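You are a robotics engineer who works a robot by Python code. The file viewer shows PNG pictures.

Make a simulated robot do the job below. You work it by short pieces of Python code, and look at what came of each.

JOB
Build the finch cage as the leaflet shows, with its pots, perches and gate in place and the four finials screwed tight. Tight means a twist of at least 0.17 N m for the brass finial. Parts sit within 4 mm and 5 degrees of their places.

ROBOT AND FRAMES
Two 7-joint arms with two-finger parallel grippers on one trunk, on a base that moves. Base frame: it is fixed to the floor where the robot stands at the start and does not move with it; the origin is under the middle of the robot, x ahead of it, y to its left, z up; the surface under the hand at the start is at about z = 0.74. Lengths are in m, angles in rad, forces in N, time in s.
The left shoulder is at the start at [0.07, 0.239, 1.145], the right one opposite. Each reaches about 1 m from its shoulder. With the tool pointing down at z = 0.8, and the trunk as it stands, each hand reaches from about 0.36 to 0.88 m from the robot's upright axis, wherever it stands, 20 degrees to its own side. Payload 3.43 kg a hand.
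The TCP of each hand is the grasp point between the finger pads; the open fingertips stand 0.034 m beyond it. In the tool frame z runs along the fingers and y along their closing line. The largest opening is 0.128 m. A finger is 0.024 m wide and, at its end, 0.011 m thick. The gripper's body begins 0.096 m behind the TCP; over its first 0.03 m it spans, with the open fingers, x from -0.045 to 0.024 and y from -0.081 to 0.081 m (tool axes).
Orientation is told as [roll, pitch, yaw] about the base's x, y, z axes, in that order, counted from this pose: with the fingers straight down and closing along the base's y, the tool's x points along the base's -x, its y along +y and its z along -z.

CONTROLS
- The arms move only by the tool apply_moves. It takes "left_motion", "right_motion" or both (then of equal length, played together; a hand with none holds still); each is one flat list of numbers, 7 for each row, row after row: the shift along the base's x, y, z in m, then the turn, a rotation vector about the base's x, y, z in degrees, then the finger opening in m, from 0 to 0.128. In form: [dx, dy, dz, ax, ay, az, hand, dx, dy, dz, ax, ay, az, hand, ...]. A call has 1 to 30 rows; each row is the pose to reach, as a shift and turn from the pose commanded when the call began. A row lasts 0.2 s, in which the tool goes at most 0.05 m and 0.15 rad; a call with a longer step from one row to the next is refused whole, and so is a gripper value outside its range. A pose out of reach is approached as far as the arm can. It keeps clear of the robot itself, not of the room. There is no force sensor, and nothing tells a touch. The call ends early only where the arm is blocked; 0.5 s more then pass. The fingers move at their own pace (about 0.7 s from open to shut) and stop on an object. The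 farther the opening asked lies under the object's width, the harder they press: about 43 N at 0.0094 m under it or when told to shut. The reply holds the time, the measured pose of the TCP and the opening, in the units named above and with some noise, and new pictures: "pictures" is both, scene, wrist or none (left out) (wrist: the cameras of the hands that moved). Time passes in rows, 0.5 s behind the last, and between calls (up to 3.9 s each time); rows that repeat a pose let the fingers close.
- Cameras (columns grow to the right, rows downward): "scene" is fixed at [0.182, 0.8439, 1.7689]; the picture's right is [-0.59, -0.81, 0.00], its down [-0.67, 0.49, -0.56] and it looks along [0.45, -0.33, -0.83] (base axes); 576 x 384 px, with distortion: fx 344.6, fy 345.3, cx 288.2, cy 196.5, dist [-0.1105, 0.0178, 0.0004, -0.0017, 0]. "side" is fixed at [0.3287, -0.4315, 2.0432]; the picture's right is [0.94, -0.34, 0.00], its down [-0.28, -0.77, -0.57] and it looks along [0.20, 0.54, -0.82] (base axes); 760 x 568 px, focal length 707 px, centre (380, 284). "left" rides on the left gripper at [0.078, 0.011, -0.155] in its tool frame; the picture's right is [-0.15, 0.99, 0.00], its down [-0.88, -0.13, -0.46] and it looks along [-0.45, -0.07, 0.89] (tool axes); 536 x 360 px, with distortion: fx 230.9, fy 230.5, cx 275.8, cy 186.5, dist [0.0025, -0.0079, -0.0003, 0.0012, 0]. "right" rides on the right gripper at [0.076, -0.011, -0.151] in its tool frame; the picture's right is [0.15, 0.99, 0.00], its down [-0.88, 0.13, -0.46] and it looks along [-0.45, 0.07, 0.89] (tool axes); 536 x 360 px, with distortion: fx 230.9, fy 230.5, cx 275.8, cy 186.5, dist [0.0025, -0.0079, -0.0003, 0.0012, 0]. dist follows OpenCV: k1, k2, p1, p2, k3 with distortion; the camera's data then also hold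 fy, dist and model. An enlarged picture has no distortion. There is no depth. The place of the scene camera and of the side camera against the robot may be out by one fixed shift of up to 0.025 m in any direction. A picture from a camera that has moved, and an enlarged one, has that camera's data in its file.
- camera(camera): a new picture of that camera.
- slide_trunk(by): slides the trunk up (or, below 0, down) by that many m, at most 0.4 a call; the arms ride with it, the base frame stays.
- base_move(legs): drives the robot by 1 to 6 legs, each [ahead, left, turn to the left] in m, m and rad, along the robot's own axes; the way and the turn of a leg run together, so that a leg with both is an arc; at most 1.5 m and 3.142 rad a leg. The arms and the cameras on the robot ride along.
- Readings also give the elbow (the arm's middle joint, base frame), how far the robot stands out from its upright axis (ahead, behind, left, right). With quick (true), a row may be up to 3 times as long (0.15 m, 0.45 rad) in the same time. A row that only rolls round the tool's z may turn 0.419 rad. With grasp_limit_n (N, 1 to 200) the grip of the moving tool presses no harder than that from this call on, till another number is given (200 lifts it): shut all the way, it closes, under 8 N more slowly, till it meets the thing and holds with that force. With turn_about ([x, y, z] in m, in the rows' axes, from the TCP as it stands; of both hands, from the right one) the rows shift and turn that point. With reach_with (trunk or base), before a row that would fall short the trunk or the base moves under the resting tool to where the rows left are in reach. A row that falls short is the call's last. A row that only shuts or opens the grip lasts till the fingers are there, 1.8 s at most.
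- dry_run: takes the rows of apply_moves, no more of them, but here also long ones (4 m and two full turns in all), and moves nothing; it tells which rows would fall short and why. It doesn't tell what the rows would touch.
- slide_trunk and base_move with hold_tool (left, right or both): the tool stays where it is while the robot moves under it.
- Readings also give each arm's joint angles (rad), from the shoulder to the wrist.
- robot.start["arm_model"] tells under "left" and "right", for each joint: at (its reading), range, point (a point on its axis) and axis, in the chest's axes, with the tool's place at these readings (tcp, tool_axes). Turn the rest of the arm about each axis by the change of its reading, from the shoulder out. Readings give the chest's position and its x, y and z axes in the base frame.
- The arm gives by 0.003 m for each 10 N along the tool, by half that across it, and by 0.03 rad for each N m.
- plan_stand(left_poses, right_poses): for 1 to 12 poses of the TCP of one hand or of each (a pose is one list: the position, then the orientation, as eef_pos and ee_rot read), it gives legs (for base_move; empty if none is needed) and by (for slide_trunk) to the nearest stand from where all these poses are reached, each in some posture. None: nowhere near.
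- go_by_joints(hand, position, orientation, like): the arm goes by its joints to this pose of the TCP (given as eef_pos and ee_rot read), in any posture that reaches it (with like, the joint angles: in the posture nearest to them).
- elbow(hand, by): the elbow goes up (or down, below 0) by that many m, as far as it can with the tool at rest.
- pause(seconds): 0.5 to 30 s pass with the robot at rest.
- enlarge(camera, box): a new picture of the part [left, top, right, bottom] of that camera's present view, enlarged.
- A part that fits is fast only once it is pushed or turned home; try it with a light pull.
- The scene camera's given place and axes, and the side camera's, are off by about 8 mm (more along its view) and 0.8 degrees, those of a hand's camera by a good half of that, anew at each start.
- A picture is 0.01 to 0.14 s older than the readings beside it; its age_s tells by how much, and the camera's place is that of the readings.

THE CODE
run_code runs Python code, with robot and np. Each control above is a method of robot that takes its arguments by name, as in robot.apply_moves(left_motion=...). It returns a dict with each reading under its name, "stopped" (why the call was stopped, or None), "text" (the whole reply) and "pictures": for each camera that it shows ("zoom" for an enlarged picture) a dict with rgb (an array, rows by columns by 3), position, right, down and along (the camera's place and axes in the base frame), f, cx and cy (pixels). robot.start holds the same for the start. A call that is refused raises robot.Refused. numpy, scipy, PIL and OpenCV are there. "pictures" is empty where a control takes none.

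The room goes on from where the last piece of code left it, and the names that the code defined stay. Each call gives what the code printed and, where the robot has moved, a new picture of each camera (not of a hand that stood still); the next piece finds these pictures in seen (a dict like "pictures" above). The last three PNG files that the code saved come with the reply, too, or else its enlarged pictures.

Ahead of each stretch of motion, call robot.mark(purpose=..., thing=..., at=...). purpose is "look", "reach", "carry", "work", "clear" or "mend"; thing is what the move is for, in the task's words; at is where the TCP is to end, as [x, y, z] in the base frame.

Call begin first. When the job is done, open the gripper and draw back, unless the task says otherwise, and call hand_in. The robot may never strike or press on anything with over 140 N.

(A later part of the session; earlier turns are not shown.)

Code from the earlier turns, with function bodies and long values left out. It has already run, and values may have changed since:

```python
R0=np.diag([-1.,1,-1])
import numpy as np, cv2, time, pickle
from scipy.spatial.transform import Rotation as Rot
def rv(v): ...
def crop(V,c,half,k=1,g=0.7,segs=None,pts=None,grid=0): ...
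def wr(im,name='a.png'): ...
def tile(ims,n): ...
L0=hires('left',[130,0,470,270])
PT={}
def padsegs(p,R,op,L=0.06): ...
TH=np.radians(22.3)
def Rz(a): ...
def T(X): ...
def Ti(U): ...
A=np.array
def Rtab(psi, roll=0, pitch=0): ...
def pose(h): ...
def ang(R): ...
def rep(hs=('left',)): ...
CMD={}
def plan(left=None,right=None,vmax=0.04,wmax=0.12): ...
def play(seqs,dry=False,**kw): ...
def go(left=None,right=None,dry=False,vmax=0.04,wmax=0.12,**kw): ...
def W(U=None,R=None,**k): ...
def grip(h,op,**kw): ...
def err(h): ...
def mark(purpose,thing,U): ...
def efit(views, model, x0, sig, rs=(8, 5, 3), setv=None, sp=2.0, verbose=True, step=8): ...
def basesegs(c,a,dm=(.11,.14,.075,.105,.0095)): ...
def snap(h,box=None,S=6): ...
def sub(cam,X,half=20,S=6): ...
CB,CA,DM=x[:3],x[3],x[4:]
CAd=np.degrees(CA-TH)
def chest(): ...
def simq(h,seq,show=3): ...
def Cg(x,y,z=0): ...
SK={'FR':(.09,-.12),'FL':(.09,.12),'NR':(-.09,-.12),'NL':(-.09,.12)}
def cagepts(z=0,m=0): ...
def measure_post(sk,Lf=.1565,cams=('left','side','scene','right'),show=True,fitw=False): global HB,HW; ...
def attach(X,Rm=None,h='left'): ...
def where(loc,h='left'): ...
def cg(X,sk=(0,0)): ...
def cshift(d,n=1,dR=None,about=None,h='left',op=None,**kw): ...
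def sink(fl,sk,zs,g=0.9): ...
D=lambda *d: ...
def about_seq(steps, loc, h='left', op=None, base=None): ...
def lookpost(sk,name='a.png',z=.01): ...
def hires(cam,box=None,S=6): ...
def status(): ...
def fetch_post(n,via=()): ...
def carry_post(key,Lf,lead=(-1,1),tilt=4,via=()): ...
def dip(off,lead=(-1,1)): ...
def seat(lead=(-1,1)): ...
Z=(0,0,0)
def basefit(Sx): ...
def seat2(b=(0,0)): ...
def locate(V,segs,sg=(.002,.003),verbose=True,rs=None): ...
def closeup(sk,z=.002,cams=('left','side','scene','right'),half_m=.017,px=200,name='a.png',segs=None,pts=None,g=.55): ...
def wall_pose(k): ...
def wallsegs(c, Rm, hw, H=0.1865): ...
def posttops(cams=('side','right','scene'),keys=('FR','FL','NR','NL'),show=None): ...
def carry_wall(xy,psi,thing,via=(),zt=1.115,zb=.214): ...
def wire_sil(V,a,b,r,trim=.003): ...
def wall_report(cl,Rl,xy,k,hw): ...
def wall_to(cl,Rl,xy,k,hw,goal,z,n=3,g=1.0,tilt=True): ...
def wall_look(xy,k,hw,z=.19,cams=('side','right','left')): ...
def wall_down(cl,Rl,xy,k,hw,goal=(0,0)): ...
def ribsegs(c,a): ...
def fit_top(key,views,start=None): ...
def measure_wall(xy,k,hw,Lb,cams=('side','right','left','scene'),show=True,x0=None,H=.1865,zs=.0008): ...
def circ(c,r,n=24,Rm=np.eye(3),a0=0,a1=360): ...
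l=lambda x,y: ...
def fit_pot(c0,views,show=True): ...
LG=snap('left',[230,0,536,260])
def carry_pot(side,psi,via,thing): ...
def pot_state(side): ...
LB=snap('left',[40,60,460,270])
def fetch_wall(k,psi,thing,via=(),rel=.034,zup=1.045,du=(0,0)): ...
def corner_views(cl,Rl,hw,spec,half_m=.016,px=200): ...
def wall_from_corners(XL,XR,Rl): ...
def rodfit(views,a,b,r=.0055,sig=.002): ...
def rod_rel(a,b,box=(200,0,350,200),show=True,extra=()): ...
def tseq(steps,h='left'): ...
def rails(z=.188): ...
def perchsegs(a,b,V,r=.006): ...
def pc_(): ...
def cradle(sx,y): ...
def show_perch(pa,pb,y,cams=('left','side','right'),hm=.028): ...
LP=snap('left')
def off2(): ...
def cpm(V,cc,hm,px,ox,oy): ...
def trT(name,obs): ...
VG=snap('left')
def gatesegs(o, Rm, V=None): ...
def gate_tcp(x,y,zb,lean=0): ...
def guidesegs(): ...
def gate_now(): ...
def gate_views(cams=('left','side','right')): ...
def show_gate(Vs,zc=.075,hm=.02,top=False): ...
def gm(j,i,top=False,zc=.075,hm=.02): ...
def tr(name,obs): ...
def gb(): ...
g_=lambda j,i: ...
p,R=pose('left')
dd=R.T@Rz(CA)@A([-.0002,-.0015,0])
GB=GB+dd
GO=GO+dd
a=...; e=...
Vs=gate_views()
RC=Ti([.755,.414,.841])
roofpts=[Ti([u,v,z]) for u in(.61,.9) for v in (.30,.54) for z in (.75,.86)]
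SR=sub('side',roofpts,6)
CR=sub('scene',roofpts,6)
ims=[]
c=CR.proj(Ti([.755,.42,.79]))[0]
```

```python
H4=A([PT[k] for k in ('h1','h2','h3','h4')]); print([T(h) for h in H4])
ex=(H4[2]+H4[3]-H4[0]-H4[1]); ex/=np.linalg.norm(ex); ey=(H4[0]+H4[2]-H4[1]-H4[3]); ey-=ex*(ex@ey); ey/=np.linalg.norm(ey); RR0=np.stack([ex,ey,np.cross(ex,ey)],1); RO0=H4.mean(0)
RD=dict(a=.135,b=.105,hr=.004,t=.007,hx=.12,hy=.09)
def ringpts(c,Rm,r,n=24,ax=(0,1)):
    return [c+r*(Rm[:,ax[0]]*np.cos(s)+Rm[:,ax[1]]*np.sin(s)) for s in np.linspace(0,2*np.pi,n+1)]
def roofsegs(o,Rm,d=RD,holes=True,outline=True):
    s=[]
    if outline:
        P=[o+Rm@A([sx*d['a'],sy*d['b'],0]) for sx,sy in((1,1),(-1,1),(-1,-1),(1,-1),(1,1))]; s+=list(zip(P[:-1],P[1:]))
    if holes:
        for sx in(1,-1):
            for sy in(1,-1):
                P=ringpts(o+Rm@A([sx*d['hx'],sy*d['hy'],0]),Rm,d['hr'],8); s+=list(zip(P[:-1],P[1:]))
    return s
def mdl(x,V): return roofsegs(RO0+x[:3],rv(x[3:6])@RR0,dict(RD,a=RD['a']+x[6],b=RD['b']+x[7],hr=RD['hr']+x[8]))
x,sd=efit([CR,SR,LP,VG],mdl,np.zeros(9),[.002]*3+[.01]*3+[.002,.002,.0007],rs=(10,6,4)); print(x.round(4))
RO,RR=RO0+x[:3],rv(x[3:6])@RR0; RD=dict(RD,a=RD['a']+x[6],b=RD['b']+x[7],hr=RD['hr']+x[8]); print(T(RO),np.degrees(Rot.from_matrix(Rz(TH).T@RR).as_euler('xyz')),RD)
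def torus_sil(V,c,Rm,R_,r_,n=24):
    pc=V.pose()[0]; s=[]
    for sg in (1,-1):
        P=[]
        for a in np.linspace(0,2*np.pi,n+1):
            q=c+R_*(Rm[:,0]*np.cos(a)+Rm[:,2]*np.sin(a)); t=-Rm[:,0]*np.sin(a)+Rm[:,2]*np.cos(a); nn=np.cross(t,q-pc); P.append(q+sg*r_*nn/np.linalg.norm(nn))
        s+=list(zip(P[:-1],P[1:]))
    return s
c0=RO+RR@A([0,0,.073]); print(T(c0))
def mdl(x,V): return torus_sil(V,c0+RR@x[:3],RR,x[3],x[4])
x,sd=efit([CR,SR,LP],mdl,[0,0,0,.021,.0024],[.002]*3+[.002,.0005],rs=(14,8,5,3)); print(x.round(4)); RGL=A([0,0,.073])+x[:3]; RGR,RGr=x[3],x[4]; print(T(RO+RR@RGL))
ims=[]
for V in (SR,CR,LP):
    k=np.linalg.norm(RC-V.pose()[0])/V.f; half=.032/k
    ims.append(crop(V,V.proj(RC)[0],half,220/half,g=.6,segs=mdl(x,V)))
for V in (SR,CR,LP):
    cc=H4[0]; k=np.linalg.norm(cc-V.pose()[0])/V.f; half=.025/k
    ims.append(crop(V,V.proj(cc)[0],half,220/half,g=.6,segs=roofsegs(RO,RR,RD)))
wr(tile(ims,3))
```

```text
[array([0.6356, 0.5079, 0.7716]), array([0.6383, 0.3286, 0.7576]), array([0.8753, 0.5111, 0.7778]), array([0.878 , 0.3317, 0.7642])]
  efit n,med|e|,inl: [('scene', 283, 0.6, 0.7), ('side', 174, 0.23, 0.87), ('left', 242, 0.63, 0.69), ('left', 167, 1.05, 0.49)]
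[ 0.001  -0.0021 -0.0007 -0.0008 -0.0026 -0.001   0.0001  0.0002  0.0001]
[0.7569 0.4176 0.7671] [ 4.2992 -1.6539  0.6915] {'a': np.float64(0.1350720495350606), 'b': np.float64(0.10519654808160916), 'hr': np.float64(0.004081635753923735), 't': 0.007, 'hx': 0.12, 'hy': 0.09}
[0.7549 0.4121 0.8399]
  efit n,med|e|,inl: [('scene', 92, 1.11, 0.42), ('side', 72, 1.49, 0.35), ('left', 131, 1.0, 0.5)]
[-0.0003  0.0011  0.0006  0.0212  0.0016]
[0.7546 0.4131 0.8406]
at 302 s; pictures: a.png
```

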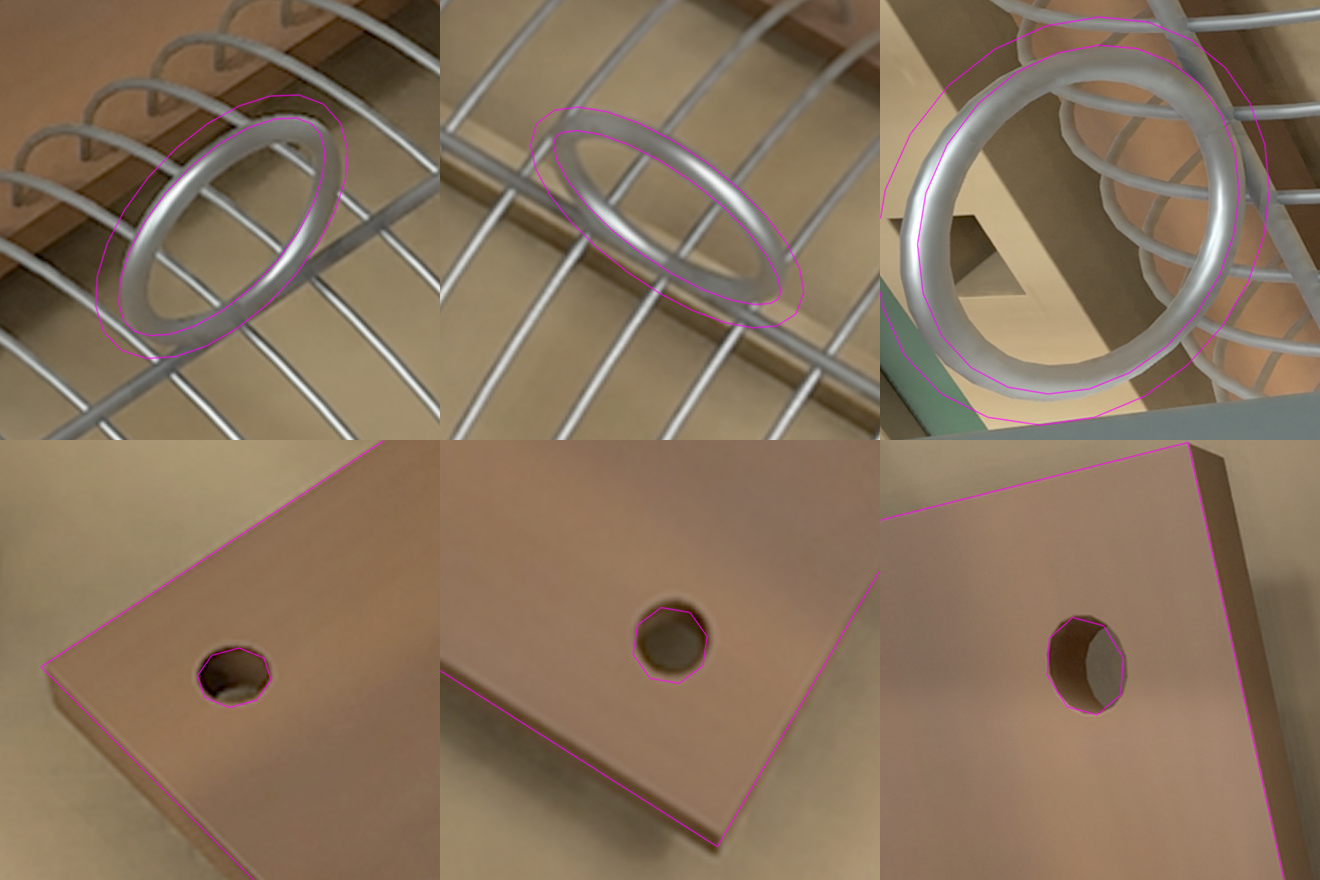

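```python
RGL=A([0,0.0005,.0732]); RGR,RGr=.018,.002
Rr=RR@R0; nz=T(RR[:,2]); GRf=T(RO+RR@RGL)+nz*.0175; print(GRf,ang(Rr))
Up=T(CMD['left'][0]); tzz=T(CMD['left'][1][:,2])
mark('clear','gate',Up-tzz*.14)
r=play(tseq([((0,0,1),.026),((0,0,2.5),.029),((-.5,0,5),.029)]),grasp_limit_n=200)
mark('reach','roof',GRf)
wp=[W(Up-tzz*.035+[-.002,0,0],v=.02,r=.01),W(Up-tzz*.11,r=.03),W([.655,-.335,1.045],r=.04),W([.775,-.10,1.05],Rtab(2),op=.026,r=.08),W(GRf+nz*.11+[0,-.04,0],Rr,r=.06),W(GRf+nz*.03+[.003,0.001,0],v=.025)]
go(left=wp,dry=True); simq('left',plan(left=wp)['left'],show=3)
```

```text
[0.7544 0.4112 0.8576] [ 4.2992 -1.6539  0.6915]
28 rows; every row is in reach
[ 1.35  0.45 -1.72  2.06  1.2  -1.5   2.24] 0.0 [ 0.81 -0.05  1.17] [ 0.65 -0.35  1.12]
[ 1.53  0.45 -1.65  2.15  1.41 -1.56  2.29] 0.0 [ 0.82 -0.06  1.25] [ 0.64 -0.34  1.22]
[ 1.7   0.65 -1.66  2.27  1.58 -1.53  2.19] 0.0 [0.82 0.03 1.31] [ 0.67 -0.27  1.28]
[ 1.72  0.98 -1.7   2.3   1.61 -1.52  1.88] 0.0 [0.79 0.17 1.3 ] [ 0.73 -0.17  1.28]
[ 1.7   1.29 -1.68  2.3   1.61 -1.56  1.56] 0.0 [0.72 0.28 1.28] [ 0.77 -0.06  1.28]
[ 1.6   1.59 -1.63  2.32  1.54 -1.57  1.28] 0.0 [0.63 0.37 1.26] [0.76 0.06 1.26]
[ 1.43  1.85 -1.56  2.24  1.49 -1.48  0.94] 0.0 [0.53 0.41 1.28] [0.76 0.17 1.24]
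[ 1.28  2.02 -1.57  2.07  1.49 -1.3   0.61] 0.0 [0.46 0.43 1.31] [0.75 0.28 1.21]
[ 1.19  2.05 -1.67  1.88  1.53 -1.1   0.38] 0.0 [0.45 0.43 1.32] [0.75 0.36 1.17]
[ 1.12  1.99 -1.78  1.75  1.56 -0.92  0.3 ] 0.0 [0.48 0.42 1.32] [0.75 0.39 1.12]
at 303 s; pictures: scene, left, side
```

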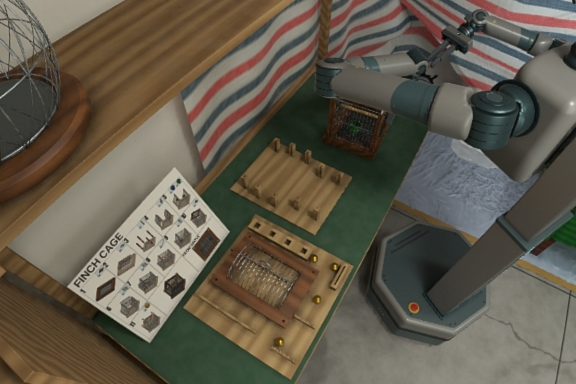

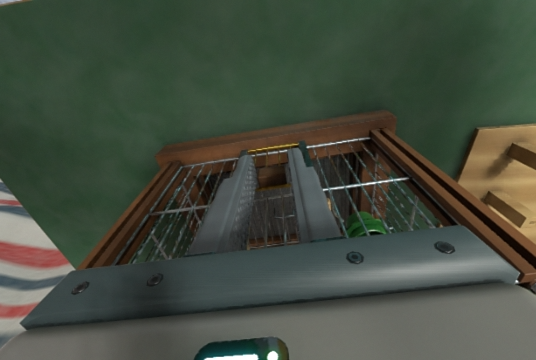

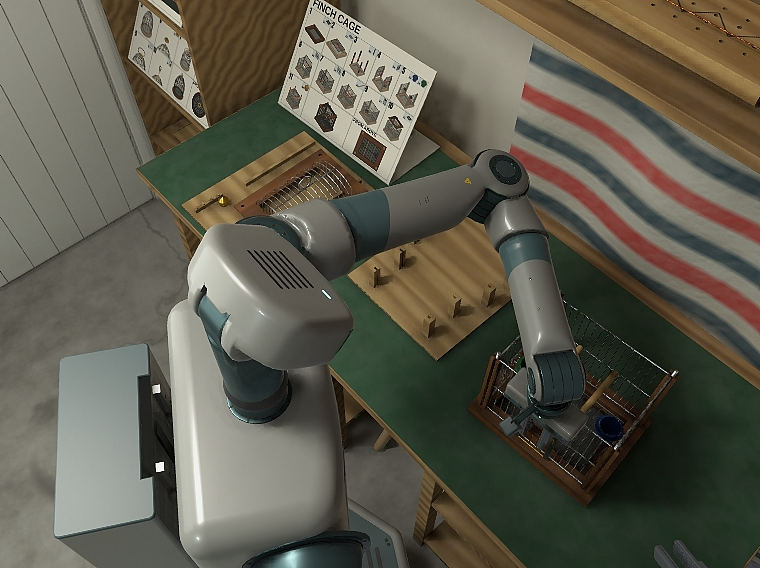

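```python
r=go(left=wp); rep(); print(err('left'))
VRf=snap('left'); p,R=pose('left')
wr(crop(VRf,VRf.proj(RO+RR@RGL)[0]+[0,-300],(1000,700),.66,segs=roofsegs(RO,RR,RD)+torus_sil(VRf,RO+RR@RGL,RR,RGR,RGr)+padsegs(p,R,VRf.op)))
V=sub('side',[Cg(x,y_,z) for x in(-.12,.11) for y_ in (-.14,.14) for z in (0,.21)],10); wr(V.img,'b.png'); SCage=V
print('ring in tool',R.T@(RO+RR@RGL-p))
```

```text
left t=310.1 T [0.754  0.4084 0.8878] rpy [ 4.41 -1.6   0.56] op 0.0272 q [1.48, 2.053, -1.922, 1.784, 1.429, -1.133, 0.304] elb [0.441 0.435 1.268] chest z 1.2618
(array([-2.58, -1.51,  0.32]), array([ 0.11,  0.05, -0.13]))
ring in tool [0.0004 0.0004 0.0478]
at 310 s; pictures: scene, left, side, a.png, b.png
```

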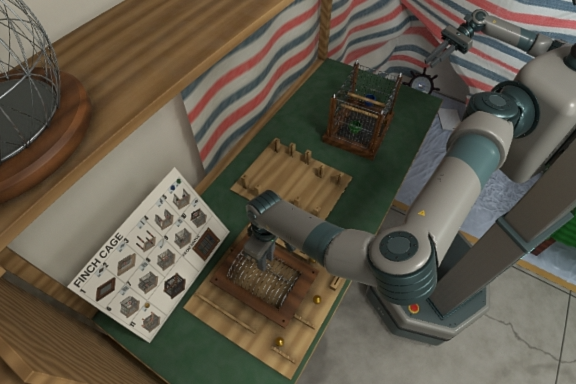

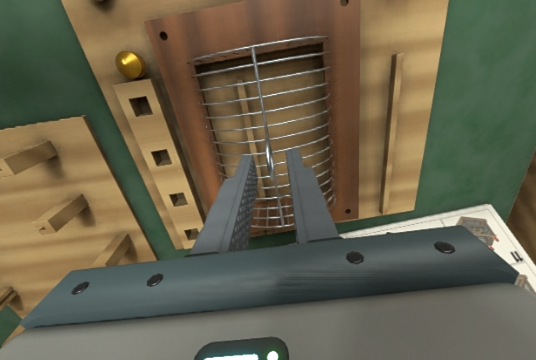

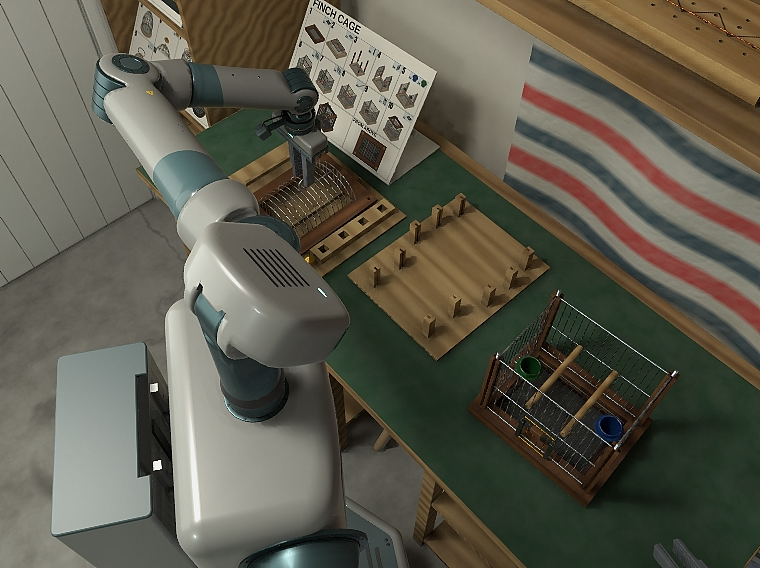

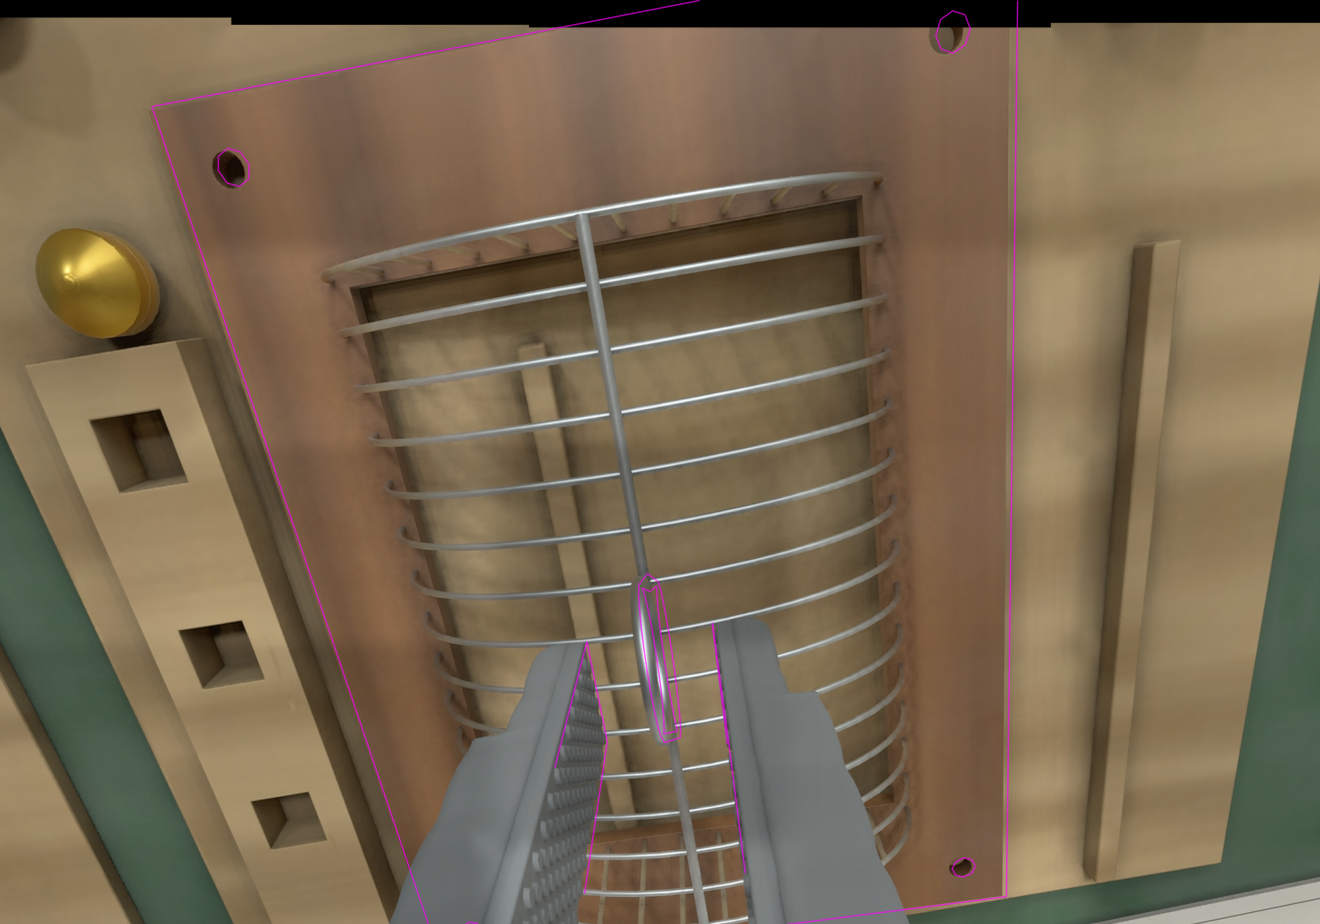

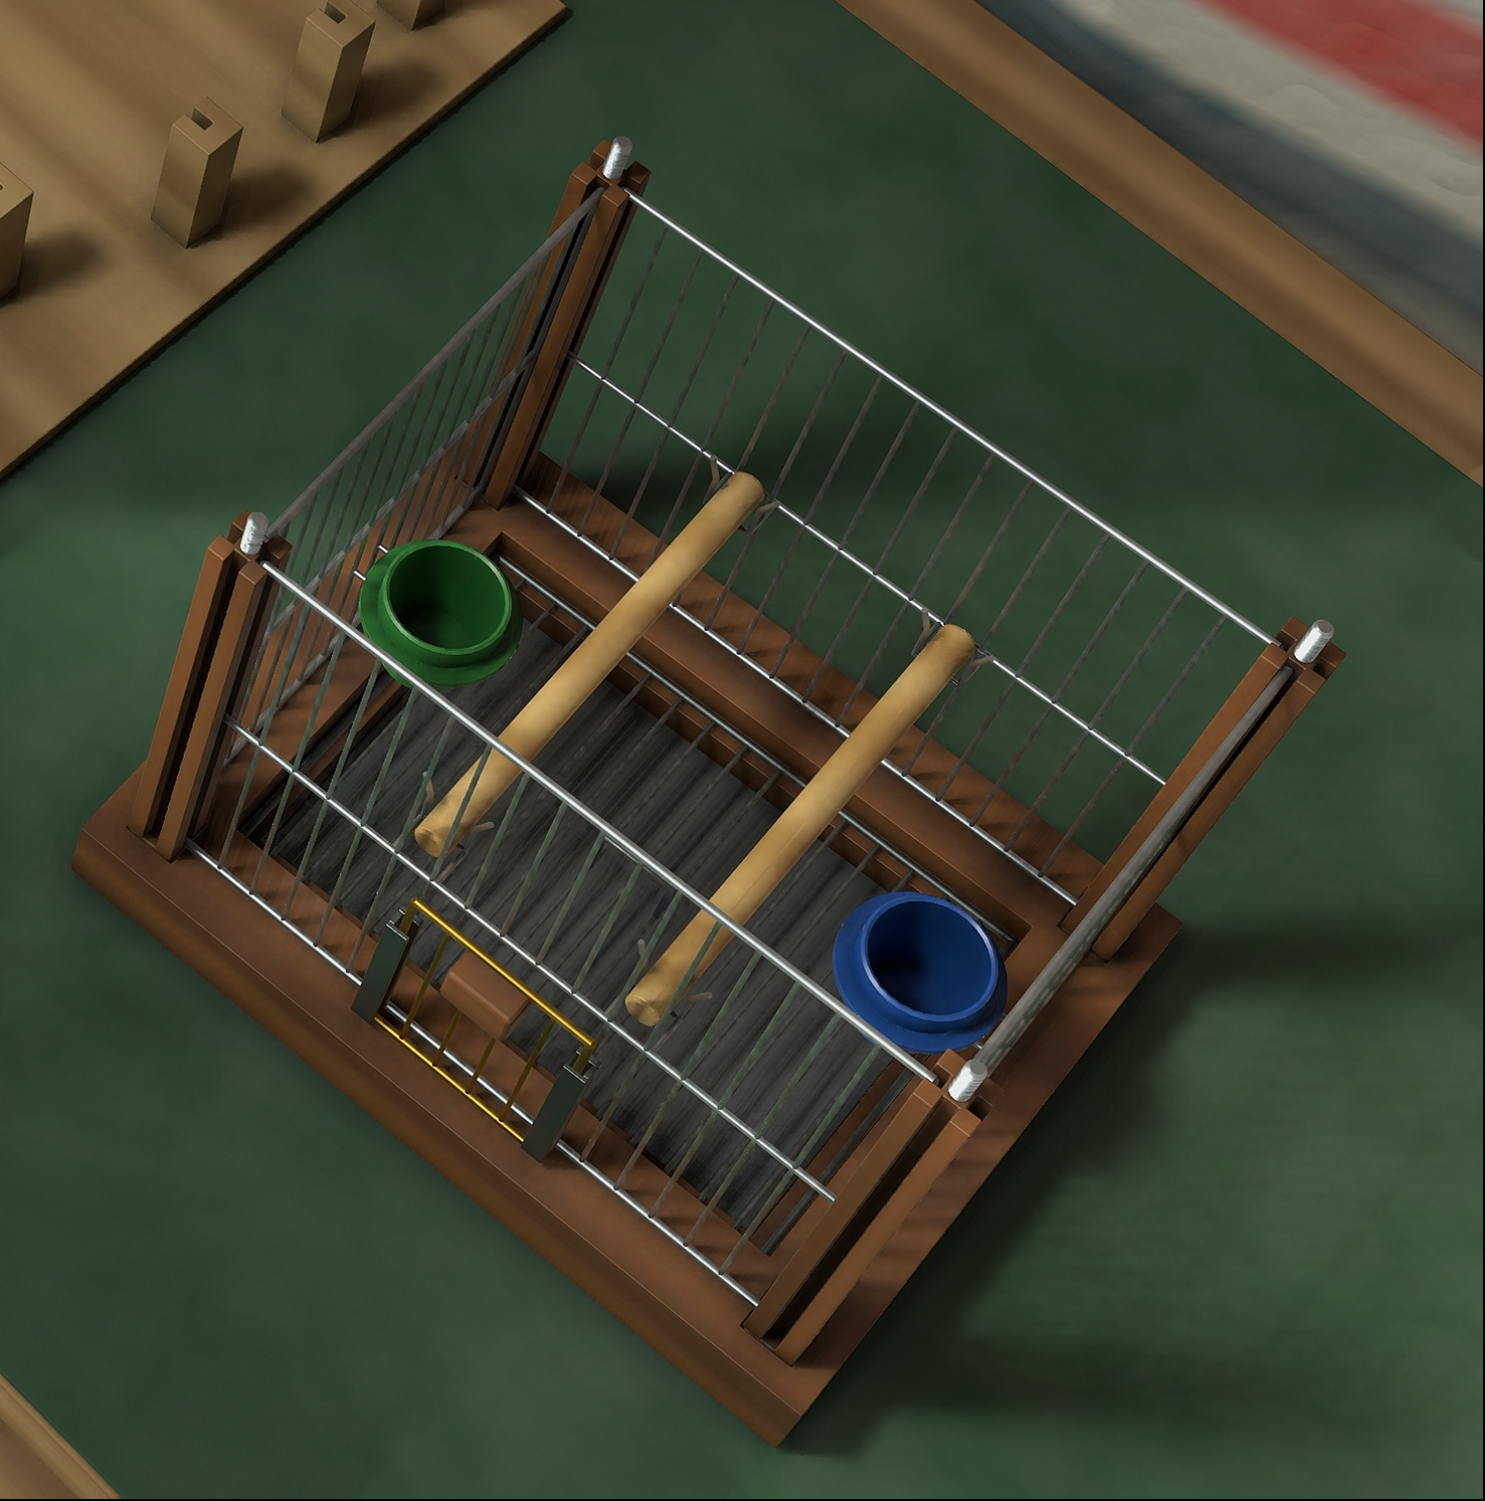

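```python
def mdl(x,V): return roofsegs(RO+x[:3],rv(x[3:6])@RR,RD)
x,sd=efit([VRf],mdl,np.zeros(6),[.002]*3+[.004]*3,rs=(12,6,4)); print(T(x[:3]).round(4),np.degrees(x[3:]).round(2))
RO,RR=RO+x[:3],rv(x[3:6])@RR; RGL=A([0,0,.0732]); p,R=pose('left'); rt=R.T@(RO+RR@RGL-p); print(rt)
d=T(R@(rt-[0,0,.0172]))*1000; print(d)
r=play(tseq([(d*s,None) for s in (.3,.65,.9,1)])); p,R=pose('left'); rt=R.T@(RO+RR@RGL-p); print(rt,err('left'))
V=snap('left',[200,100,340,230]); V2=sub('side',[RC],10); V3=sub('scene',[RC],10); ims=[]
for V_ in (V,V2,V3):
    k=np.linalg.norm(RC-V_.pose()[0])/V_.f; half=.035/k; ims.append(crop(V_,V_.proj(RC)[0],half,220/half,g=.6))
wr(tile(ims,3))
ims=[]
for k_ in ('NL','NR','FL','FR'):
    cc=Cg(*SK[k_],.19); k=np.linalg.norm(cc-SCage.pose()[0])/SCage.f; half=.02/k; ims.append(crop(SCage,SCage.proj(cc)[0],half,170/half,g=.6))
wr(tile(ims,4),'b.png')
```

```text
efit n,med|e|,inl: [('left', 218, 0.36, 0.87)]
[ 0.0002 -0.0013 -0.001 ] [0.11 0.03 0.1 ]
[ 0.0002 -0.0016  0.0487]
[  0.6546   0.7962 -31.5698]
[-0.0009 -0.0023  0.0169] (array([-3.47,  0.81,  0.19]), array([ 0.11,  0.05, -0.07]))
at 311 s; pictures: scene, left, side, a.png, b.png
```

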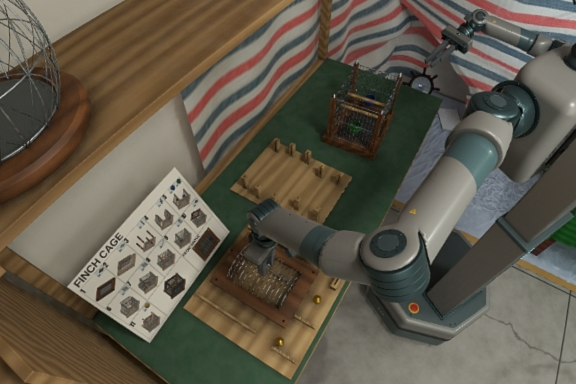

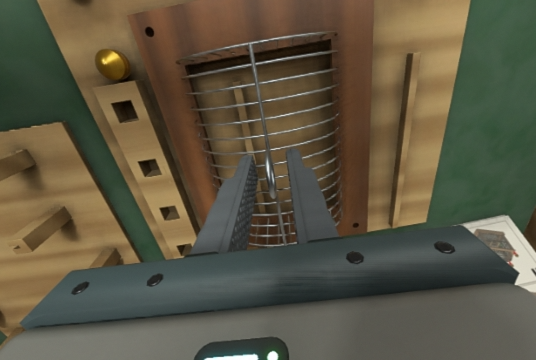

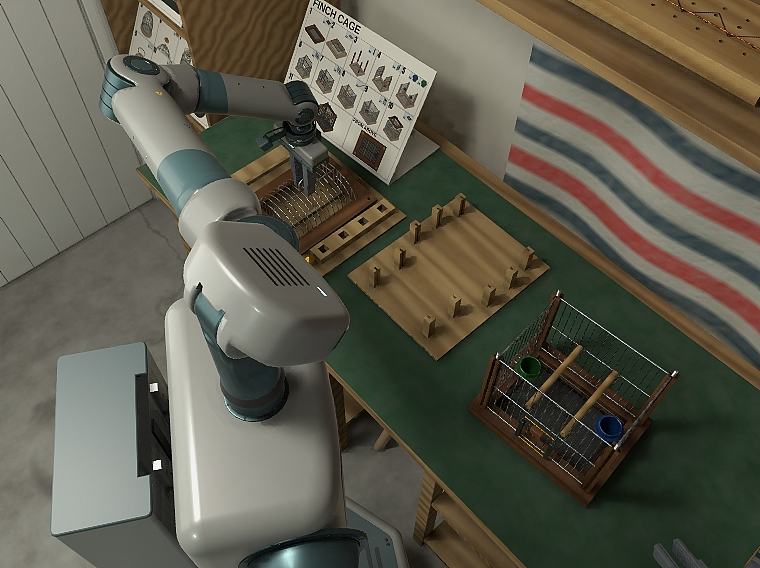

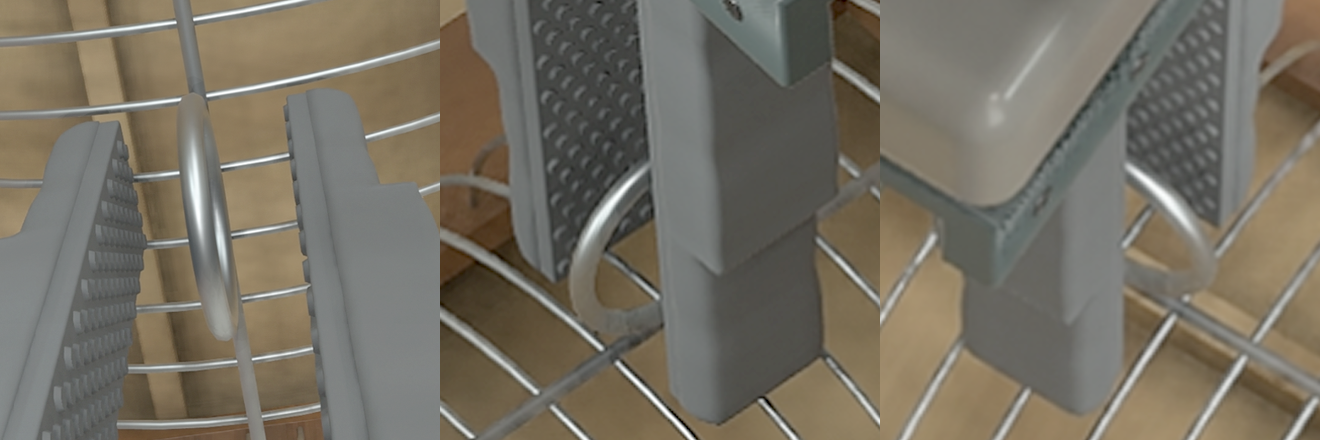

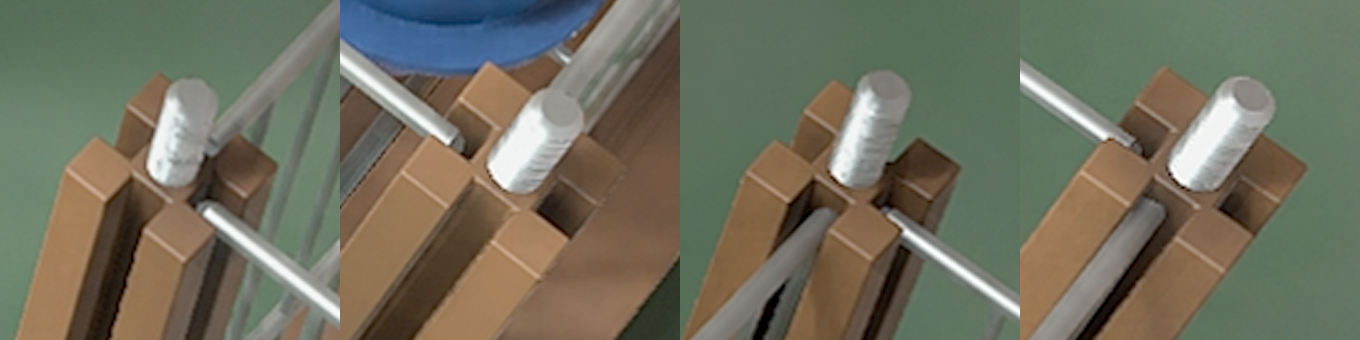

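```python
r=play(tseq([((.4,-1.0,0),.016),((.5,-1.5,0),.008),((.5,-1.5,0),.0)]),grasp_limit_n=200); r=grip('left',0.0); rep(); print(err('left'))
VRf=snap('left'); p,R=pose('left')
x,sd=efit([VRf],mdl,np.zeros(6),[.002]*3+[.01]*3,rs=(12,6,4)); print(T(x[:3]).round(4),np.degrees(x[3:]).round(2))
RO,RR=RO+x[:3],rv(x[3:6])@RR; RL,RRL=attach(RO,RR); print(RL,np.degrees(Rot.from_matrix(RRL@R0).as_rotvec()))
wr(crop(VRf,VRf.proj(RO+RR@RGL)[0]+[0,-350],(1000,700),.66,segs=roofsegs(RO,RR,RD)))
```

```text
left t=312.3 T [0.7545 0.4074 0.857 ] rpy [ 4.24 -1.49  0.62] op 0.0039 q [1.51, 2.018, -2.026, 1.749, 1.41, -1.058, 0.321] elb [0.453 0.435 1.259] chest z 1.2633
(array([-3.2 , -1.89,  1.09]), array([-0.06,  0.16, -0.07]))
  efit n,med|e|,inl: [('left', 194, 0.54, 0.62)]
[-0.0001 -0.0012 -0.0005] [-0.46 -0.94 -0.55]
[-0.0003  0.0009  0.0917] [ 0.6297 -0.895   0.287 ]
at 312 s; pictures: scene, left, side, a.png
```

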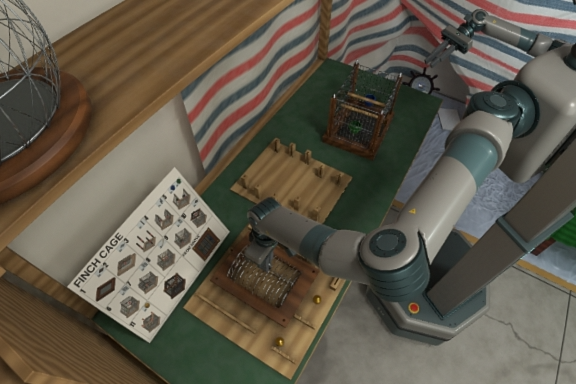

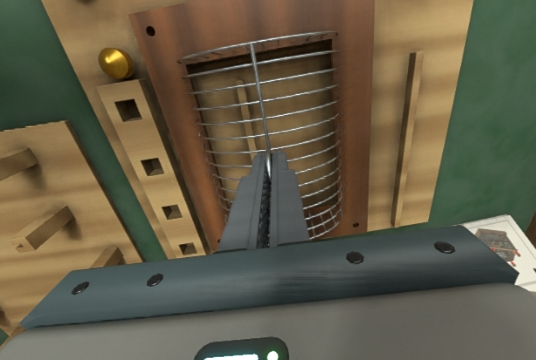

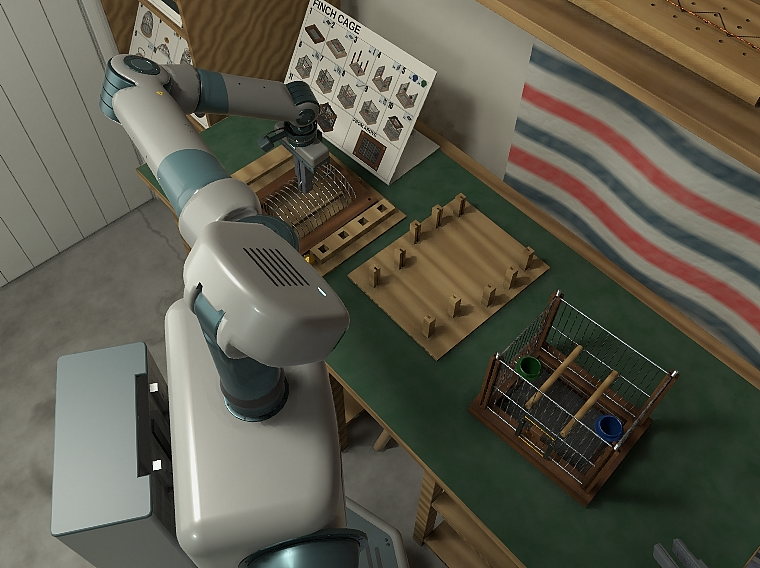

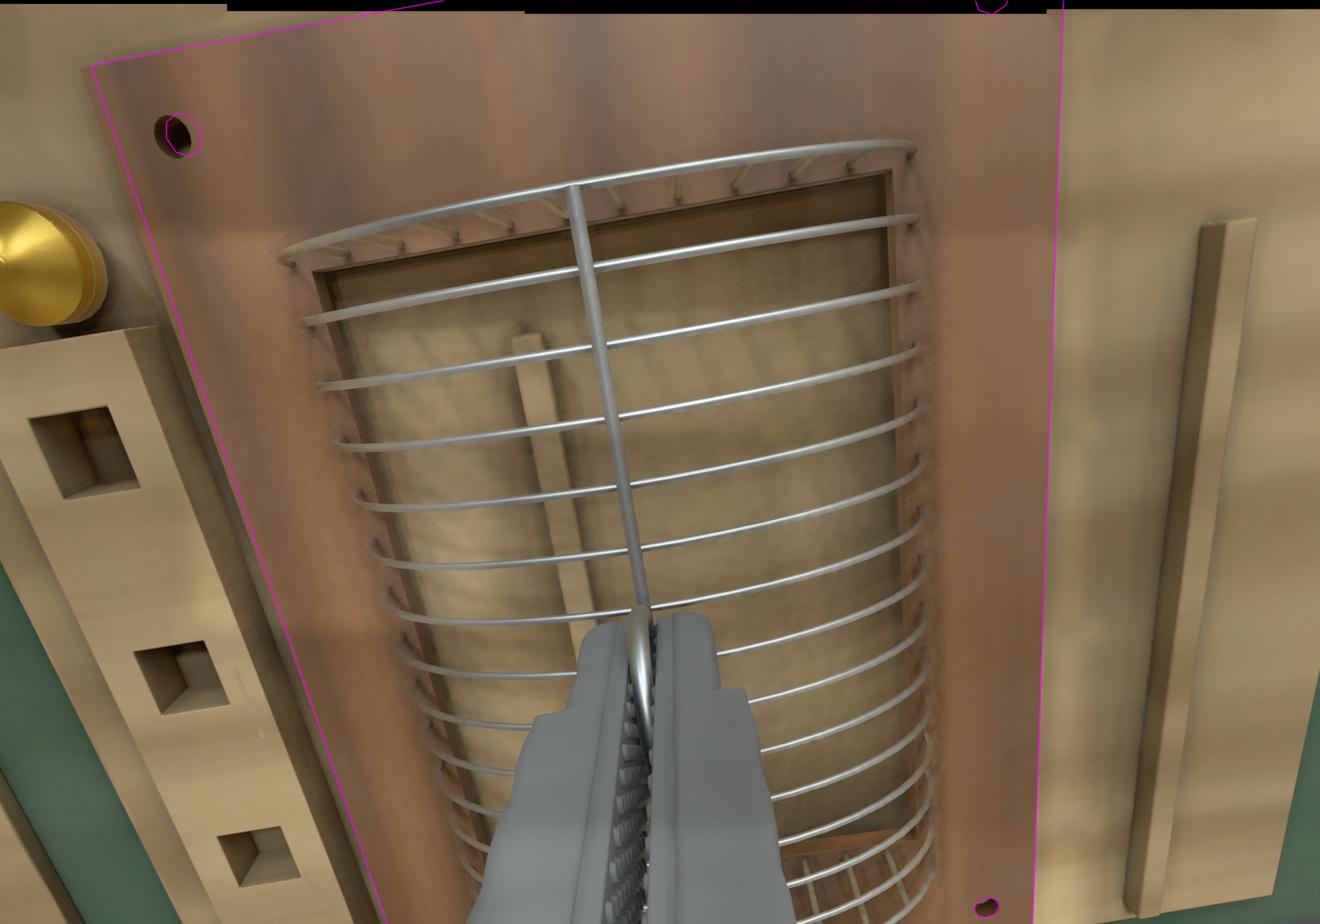

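```python
RL=A([0,0,.0905]); RRL=R0.T.copy()
Up=T(CMD['left'][0]); Rt=Rtab(CAd-90); tg=T(Cg(0.003,0.001,.208+.009+.007+.0905))
mark('carry','roof',T(Cg(0,0,.197+.0905)))
wp=[W(Up+[0,0.001,.02],v=.01,r=.004),W(Up+[0,0,.07],Rtab(.6),v=.025,r=.03),W([.76,.27,1.02],Rtab(-15),r=.08),W([.78,-.02,1.11],Rtab(-65),r=.08),W([tg[0],tg[1]+.02,1.11],Rt,r=.02,v=.035),W(tg,v=.012)]
go(left=wp,dry=True,vmax=.035,wmax=.1); simq('left',plan(left=wp,vmax=.035,wmax=.1)['left'],show=3)
```

```text
30 rows; every row is in reach
[ 1.36  2.01 -1.88  1.74  1.51 -1.06  0.28] 0.0 [0.46 0.43 1.29] [0.75 0.4  1.12]
[ 1.25  2.05 -1.64  1.86  1.61 -1.2   0.24] 0.0 [0.45 0.43 1.31] [0.76 0.36 1.19]
[ 1.17  2.01 -1.41  2.06  1.63 -1.31  0.31] 0.0 [0.47 0.43 1.33] [0.76 0.28 1.25]
[ 1.09  1.89 -1.17  2.2   1.66 -1.44  0.33] 0.0 [0.52 0.41 1.32] [0.77 0.18 1.28]
[ 1.06  1.64 -0.93  2.27  1.68 -1.65  0.34] 0.0 [0.61 0.38 1.28] [0.77 0.08 1.31]
[ 1.24  1.33 -0.95  2.26  1.71 -1.85  0.36] 0.0 [0.71 0.3  1.24] [ 0.78 -0.01  1.34]
[ 1.5   1.08 -1.23  2.18  1.71 -1.82  0.38] 0.0 [0.77 0.21 1.26] [ 0.78 -0.12  1.35]
[ 1.67  0.84 -1.47  2.04  1.71 -1.69  0.35] 0.0 [0.81 0.11 1.3 ] [ 0.79 -0.22  1.35]
[ 1.75  0.62 -1.6   1.85  1.73 -1.6   0.26] 0.0 [0.82 0.02 1.33] [ 0.79 -0.31  1.34]
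[ 1.75  0.57 -1.66  1.81  1.72 -1.54  0.26] 0.0 [0.82 0.   1.33] [ 0.79 -0.34  1.32]
at 312 s; pictures: scene, side
```

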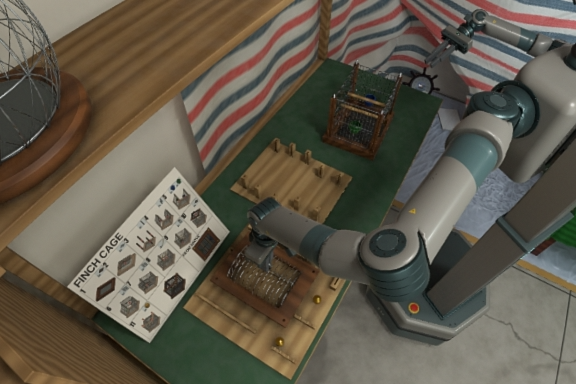

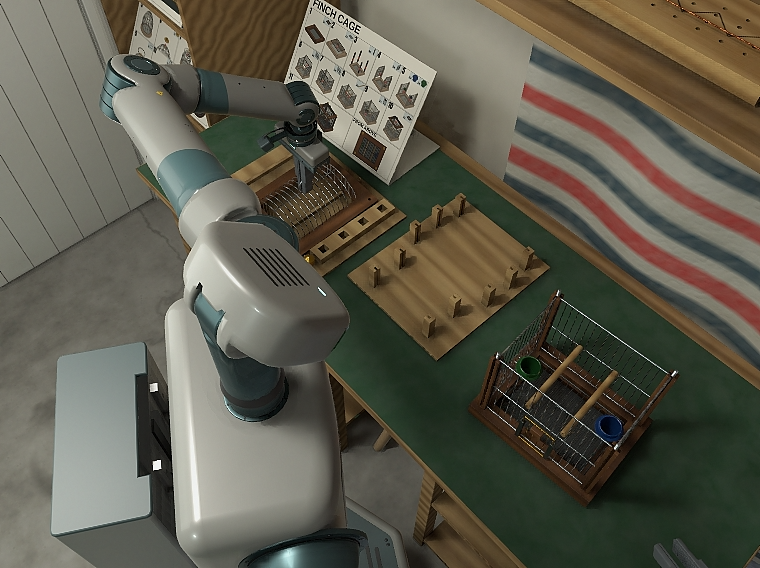

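```python
r=go(left=wp[:2],vmax=.035,wmax=.1); rep(); print(err('left'))
def roof_now():
    p,R=pose('left'); return p+R@RL,R@RRL
RO,RR=roof_now(); pts=[RO+RR@A([a,b,0]) for a in(-.14,.14) for b in(-.11,.11)]
VRf=snap('left',[90,0,420,260]); Sx=sub('side',pts,6); Cx=sub('scene',pts,6)
x,sd=efit([VRf],mdl,np.zeros(6),[.001]*3+[.006]*3,rs=(8,5,3)); print(T(x[:3]).round(4),np.degrees(T(x[3:])).round(2))
wr(crop(VRf,VRf.proj(RO+RR@RGL)[0]+[0,-350],(1000,700),.66,segs=roofsegs(RO+x[:3],rv(x[3:])@RR,RD)))
wr(crop(Cx,Cx.proj(RO)[0],(380,340),1.4,segs=roofsegs(RO+x[:3],rv(x[3:])@RR,RD)),'b.png')
```

```text
left t=314.1 T [0.7534 0.4075 0.9265] rpy [0.11 0.17 0.62] op 0.0039 q [1.491, 2.077, -1.815, 1.758, 1.546, -1.255, 0.209] elb [0.431 0.437 1.27 ] chest z 1.2628
(array([-4.34, -1.75,  0.59]), array([0.11, 0.17, 0.02]))
  efit n,med|e|,inl: [('left', 207, 0.16, 0.88)]
[ 0.0003 -0.0001 -0.    ] [ 0.15 -0.    0.03]
at 314 s; pictures: scene, left, side, a.png, b.png
```

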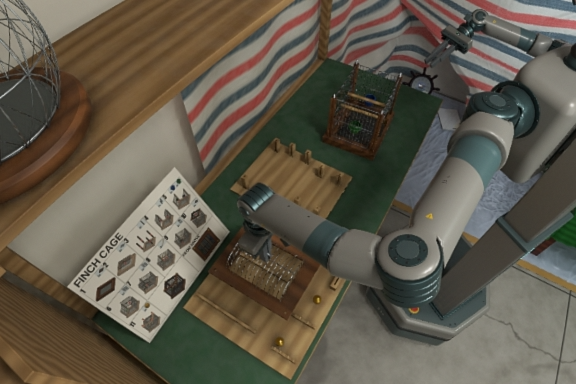

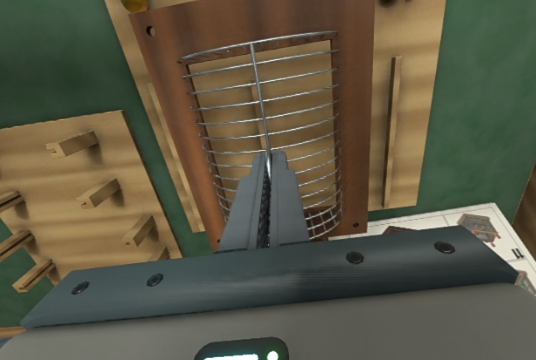

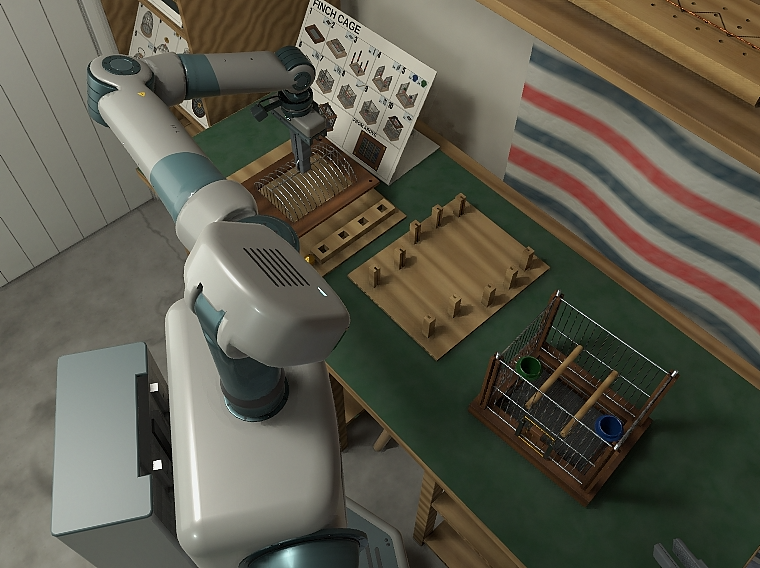

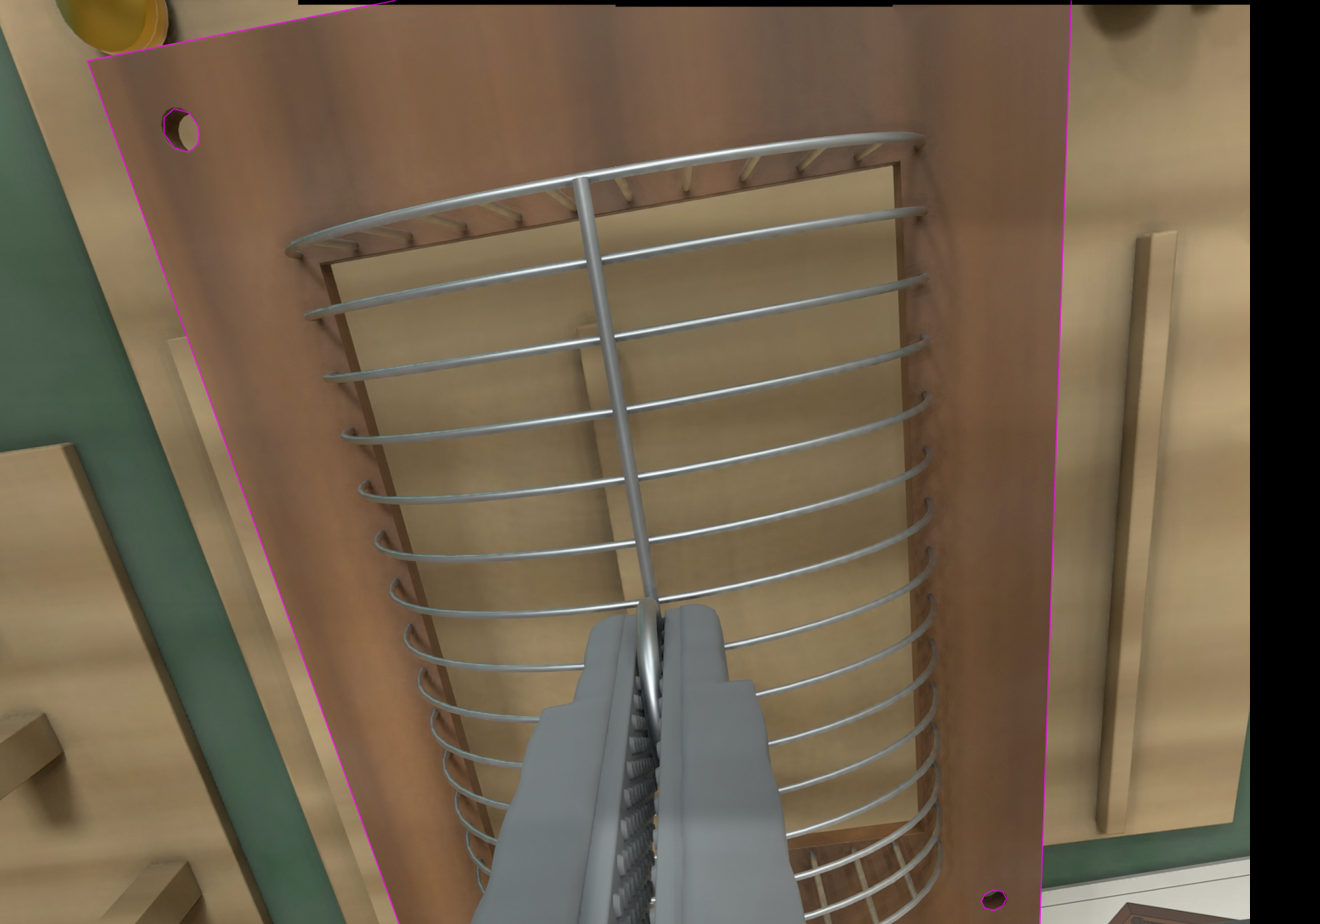

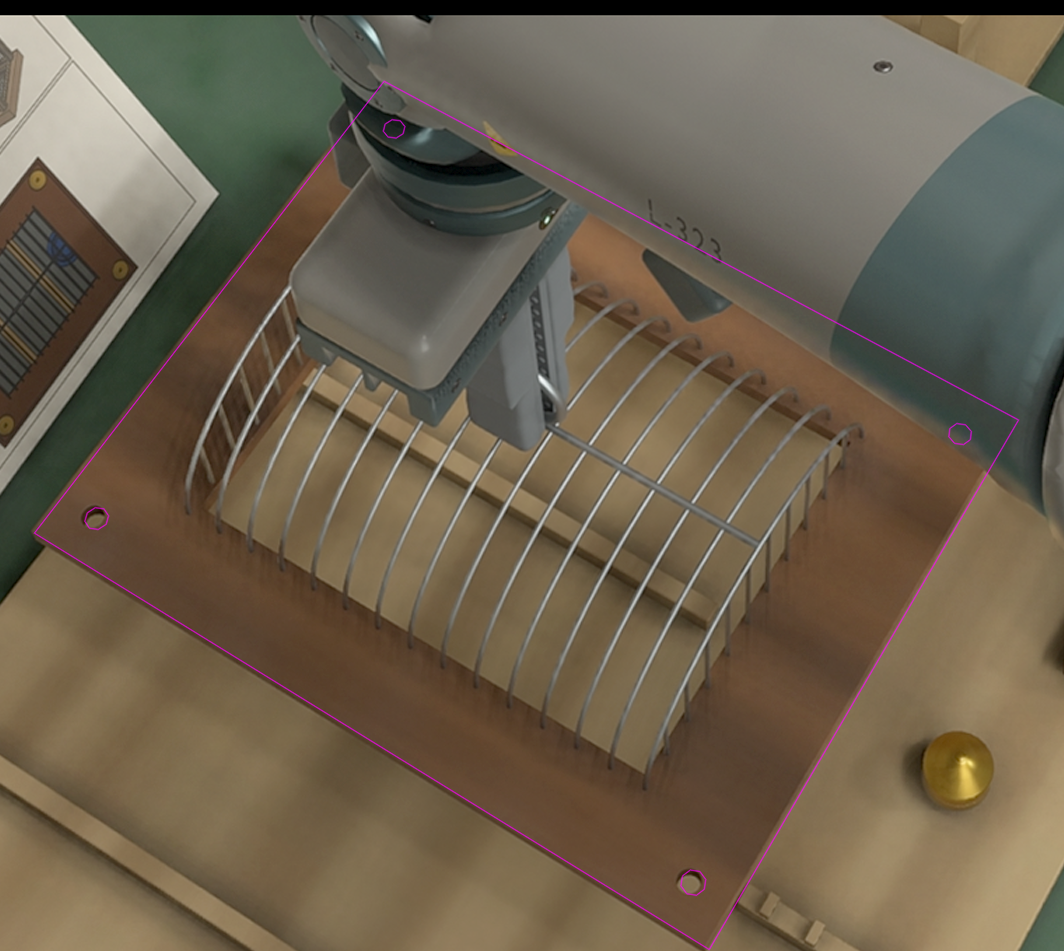

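```python
RL,RRL=attach(RO+x[:3],rv(x[3:])@RR)
cpts=[Cg(x_,y_,z) for x_ in(-.12,.11) for y_ in (-.14,.14) for z in (0,.22)]
PS,PR,PC=sub('side',cpts,10),sub('right',cpts,10),sub('scene',cpts,10)
for V in (PS,PR,PC): locate(V,basesegs(CB,CA,DM))
r=go(left=wp[2:],vmax=.035,wmax=.1); rep(); print(err('left'))
ims=[]
for V in (PS,PR,PC):
  for k_ in ('NL','NR','FL','FR'):
    cc=Cg(*SK[k_],.208); k=np.linalg.norm(cc-V.pose()[0])/V.f; half=.012/k
    P=ringpts(cc,np.eye(3),.0022,12); P2_=ringpts(cc-[0,0,.018],np.eye(3),.003,12)
    ims.append(crop(V,V.proj(cc)[0],half,170/half,g=.6,segs=list(zip(P[:-1],P[1:]))+list(zip(P2_[:-1],P2_[1:]))))
wr(tile(ims,4),'b.png')
```

```text
efit n,med|e|,inl: [('side', 505, 0.18, 0.8)]
  efit n,med|e|,inl: [('right', 376, 0.37, 0.77)]
  efit n,med|e|,inl: [('scene', 269, 0.4, 0.67)]
left t=320.4 T [ 0.7845 -0.3367  1.0892] rpy [  0.     0.06 -85.73] op 0.0039 q [1.573, 0.565, -1.396, 1.841, 1.616, -1.74, 0.305] elb [ 0.823 -0.005  1.271] chest z 1.2609
(array([-4.25, -0.8 ,  2.04]), array([ 0.06,  0.  , -0.28]))
at 320 s; pictures: scene, left, side, b.png
```

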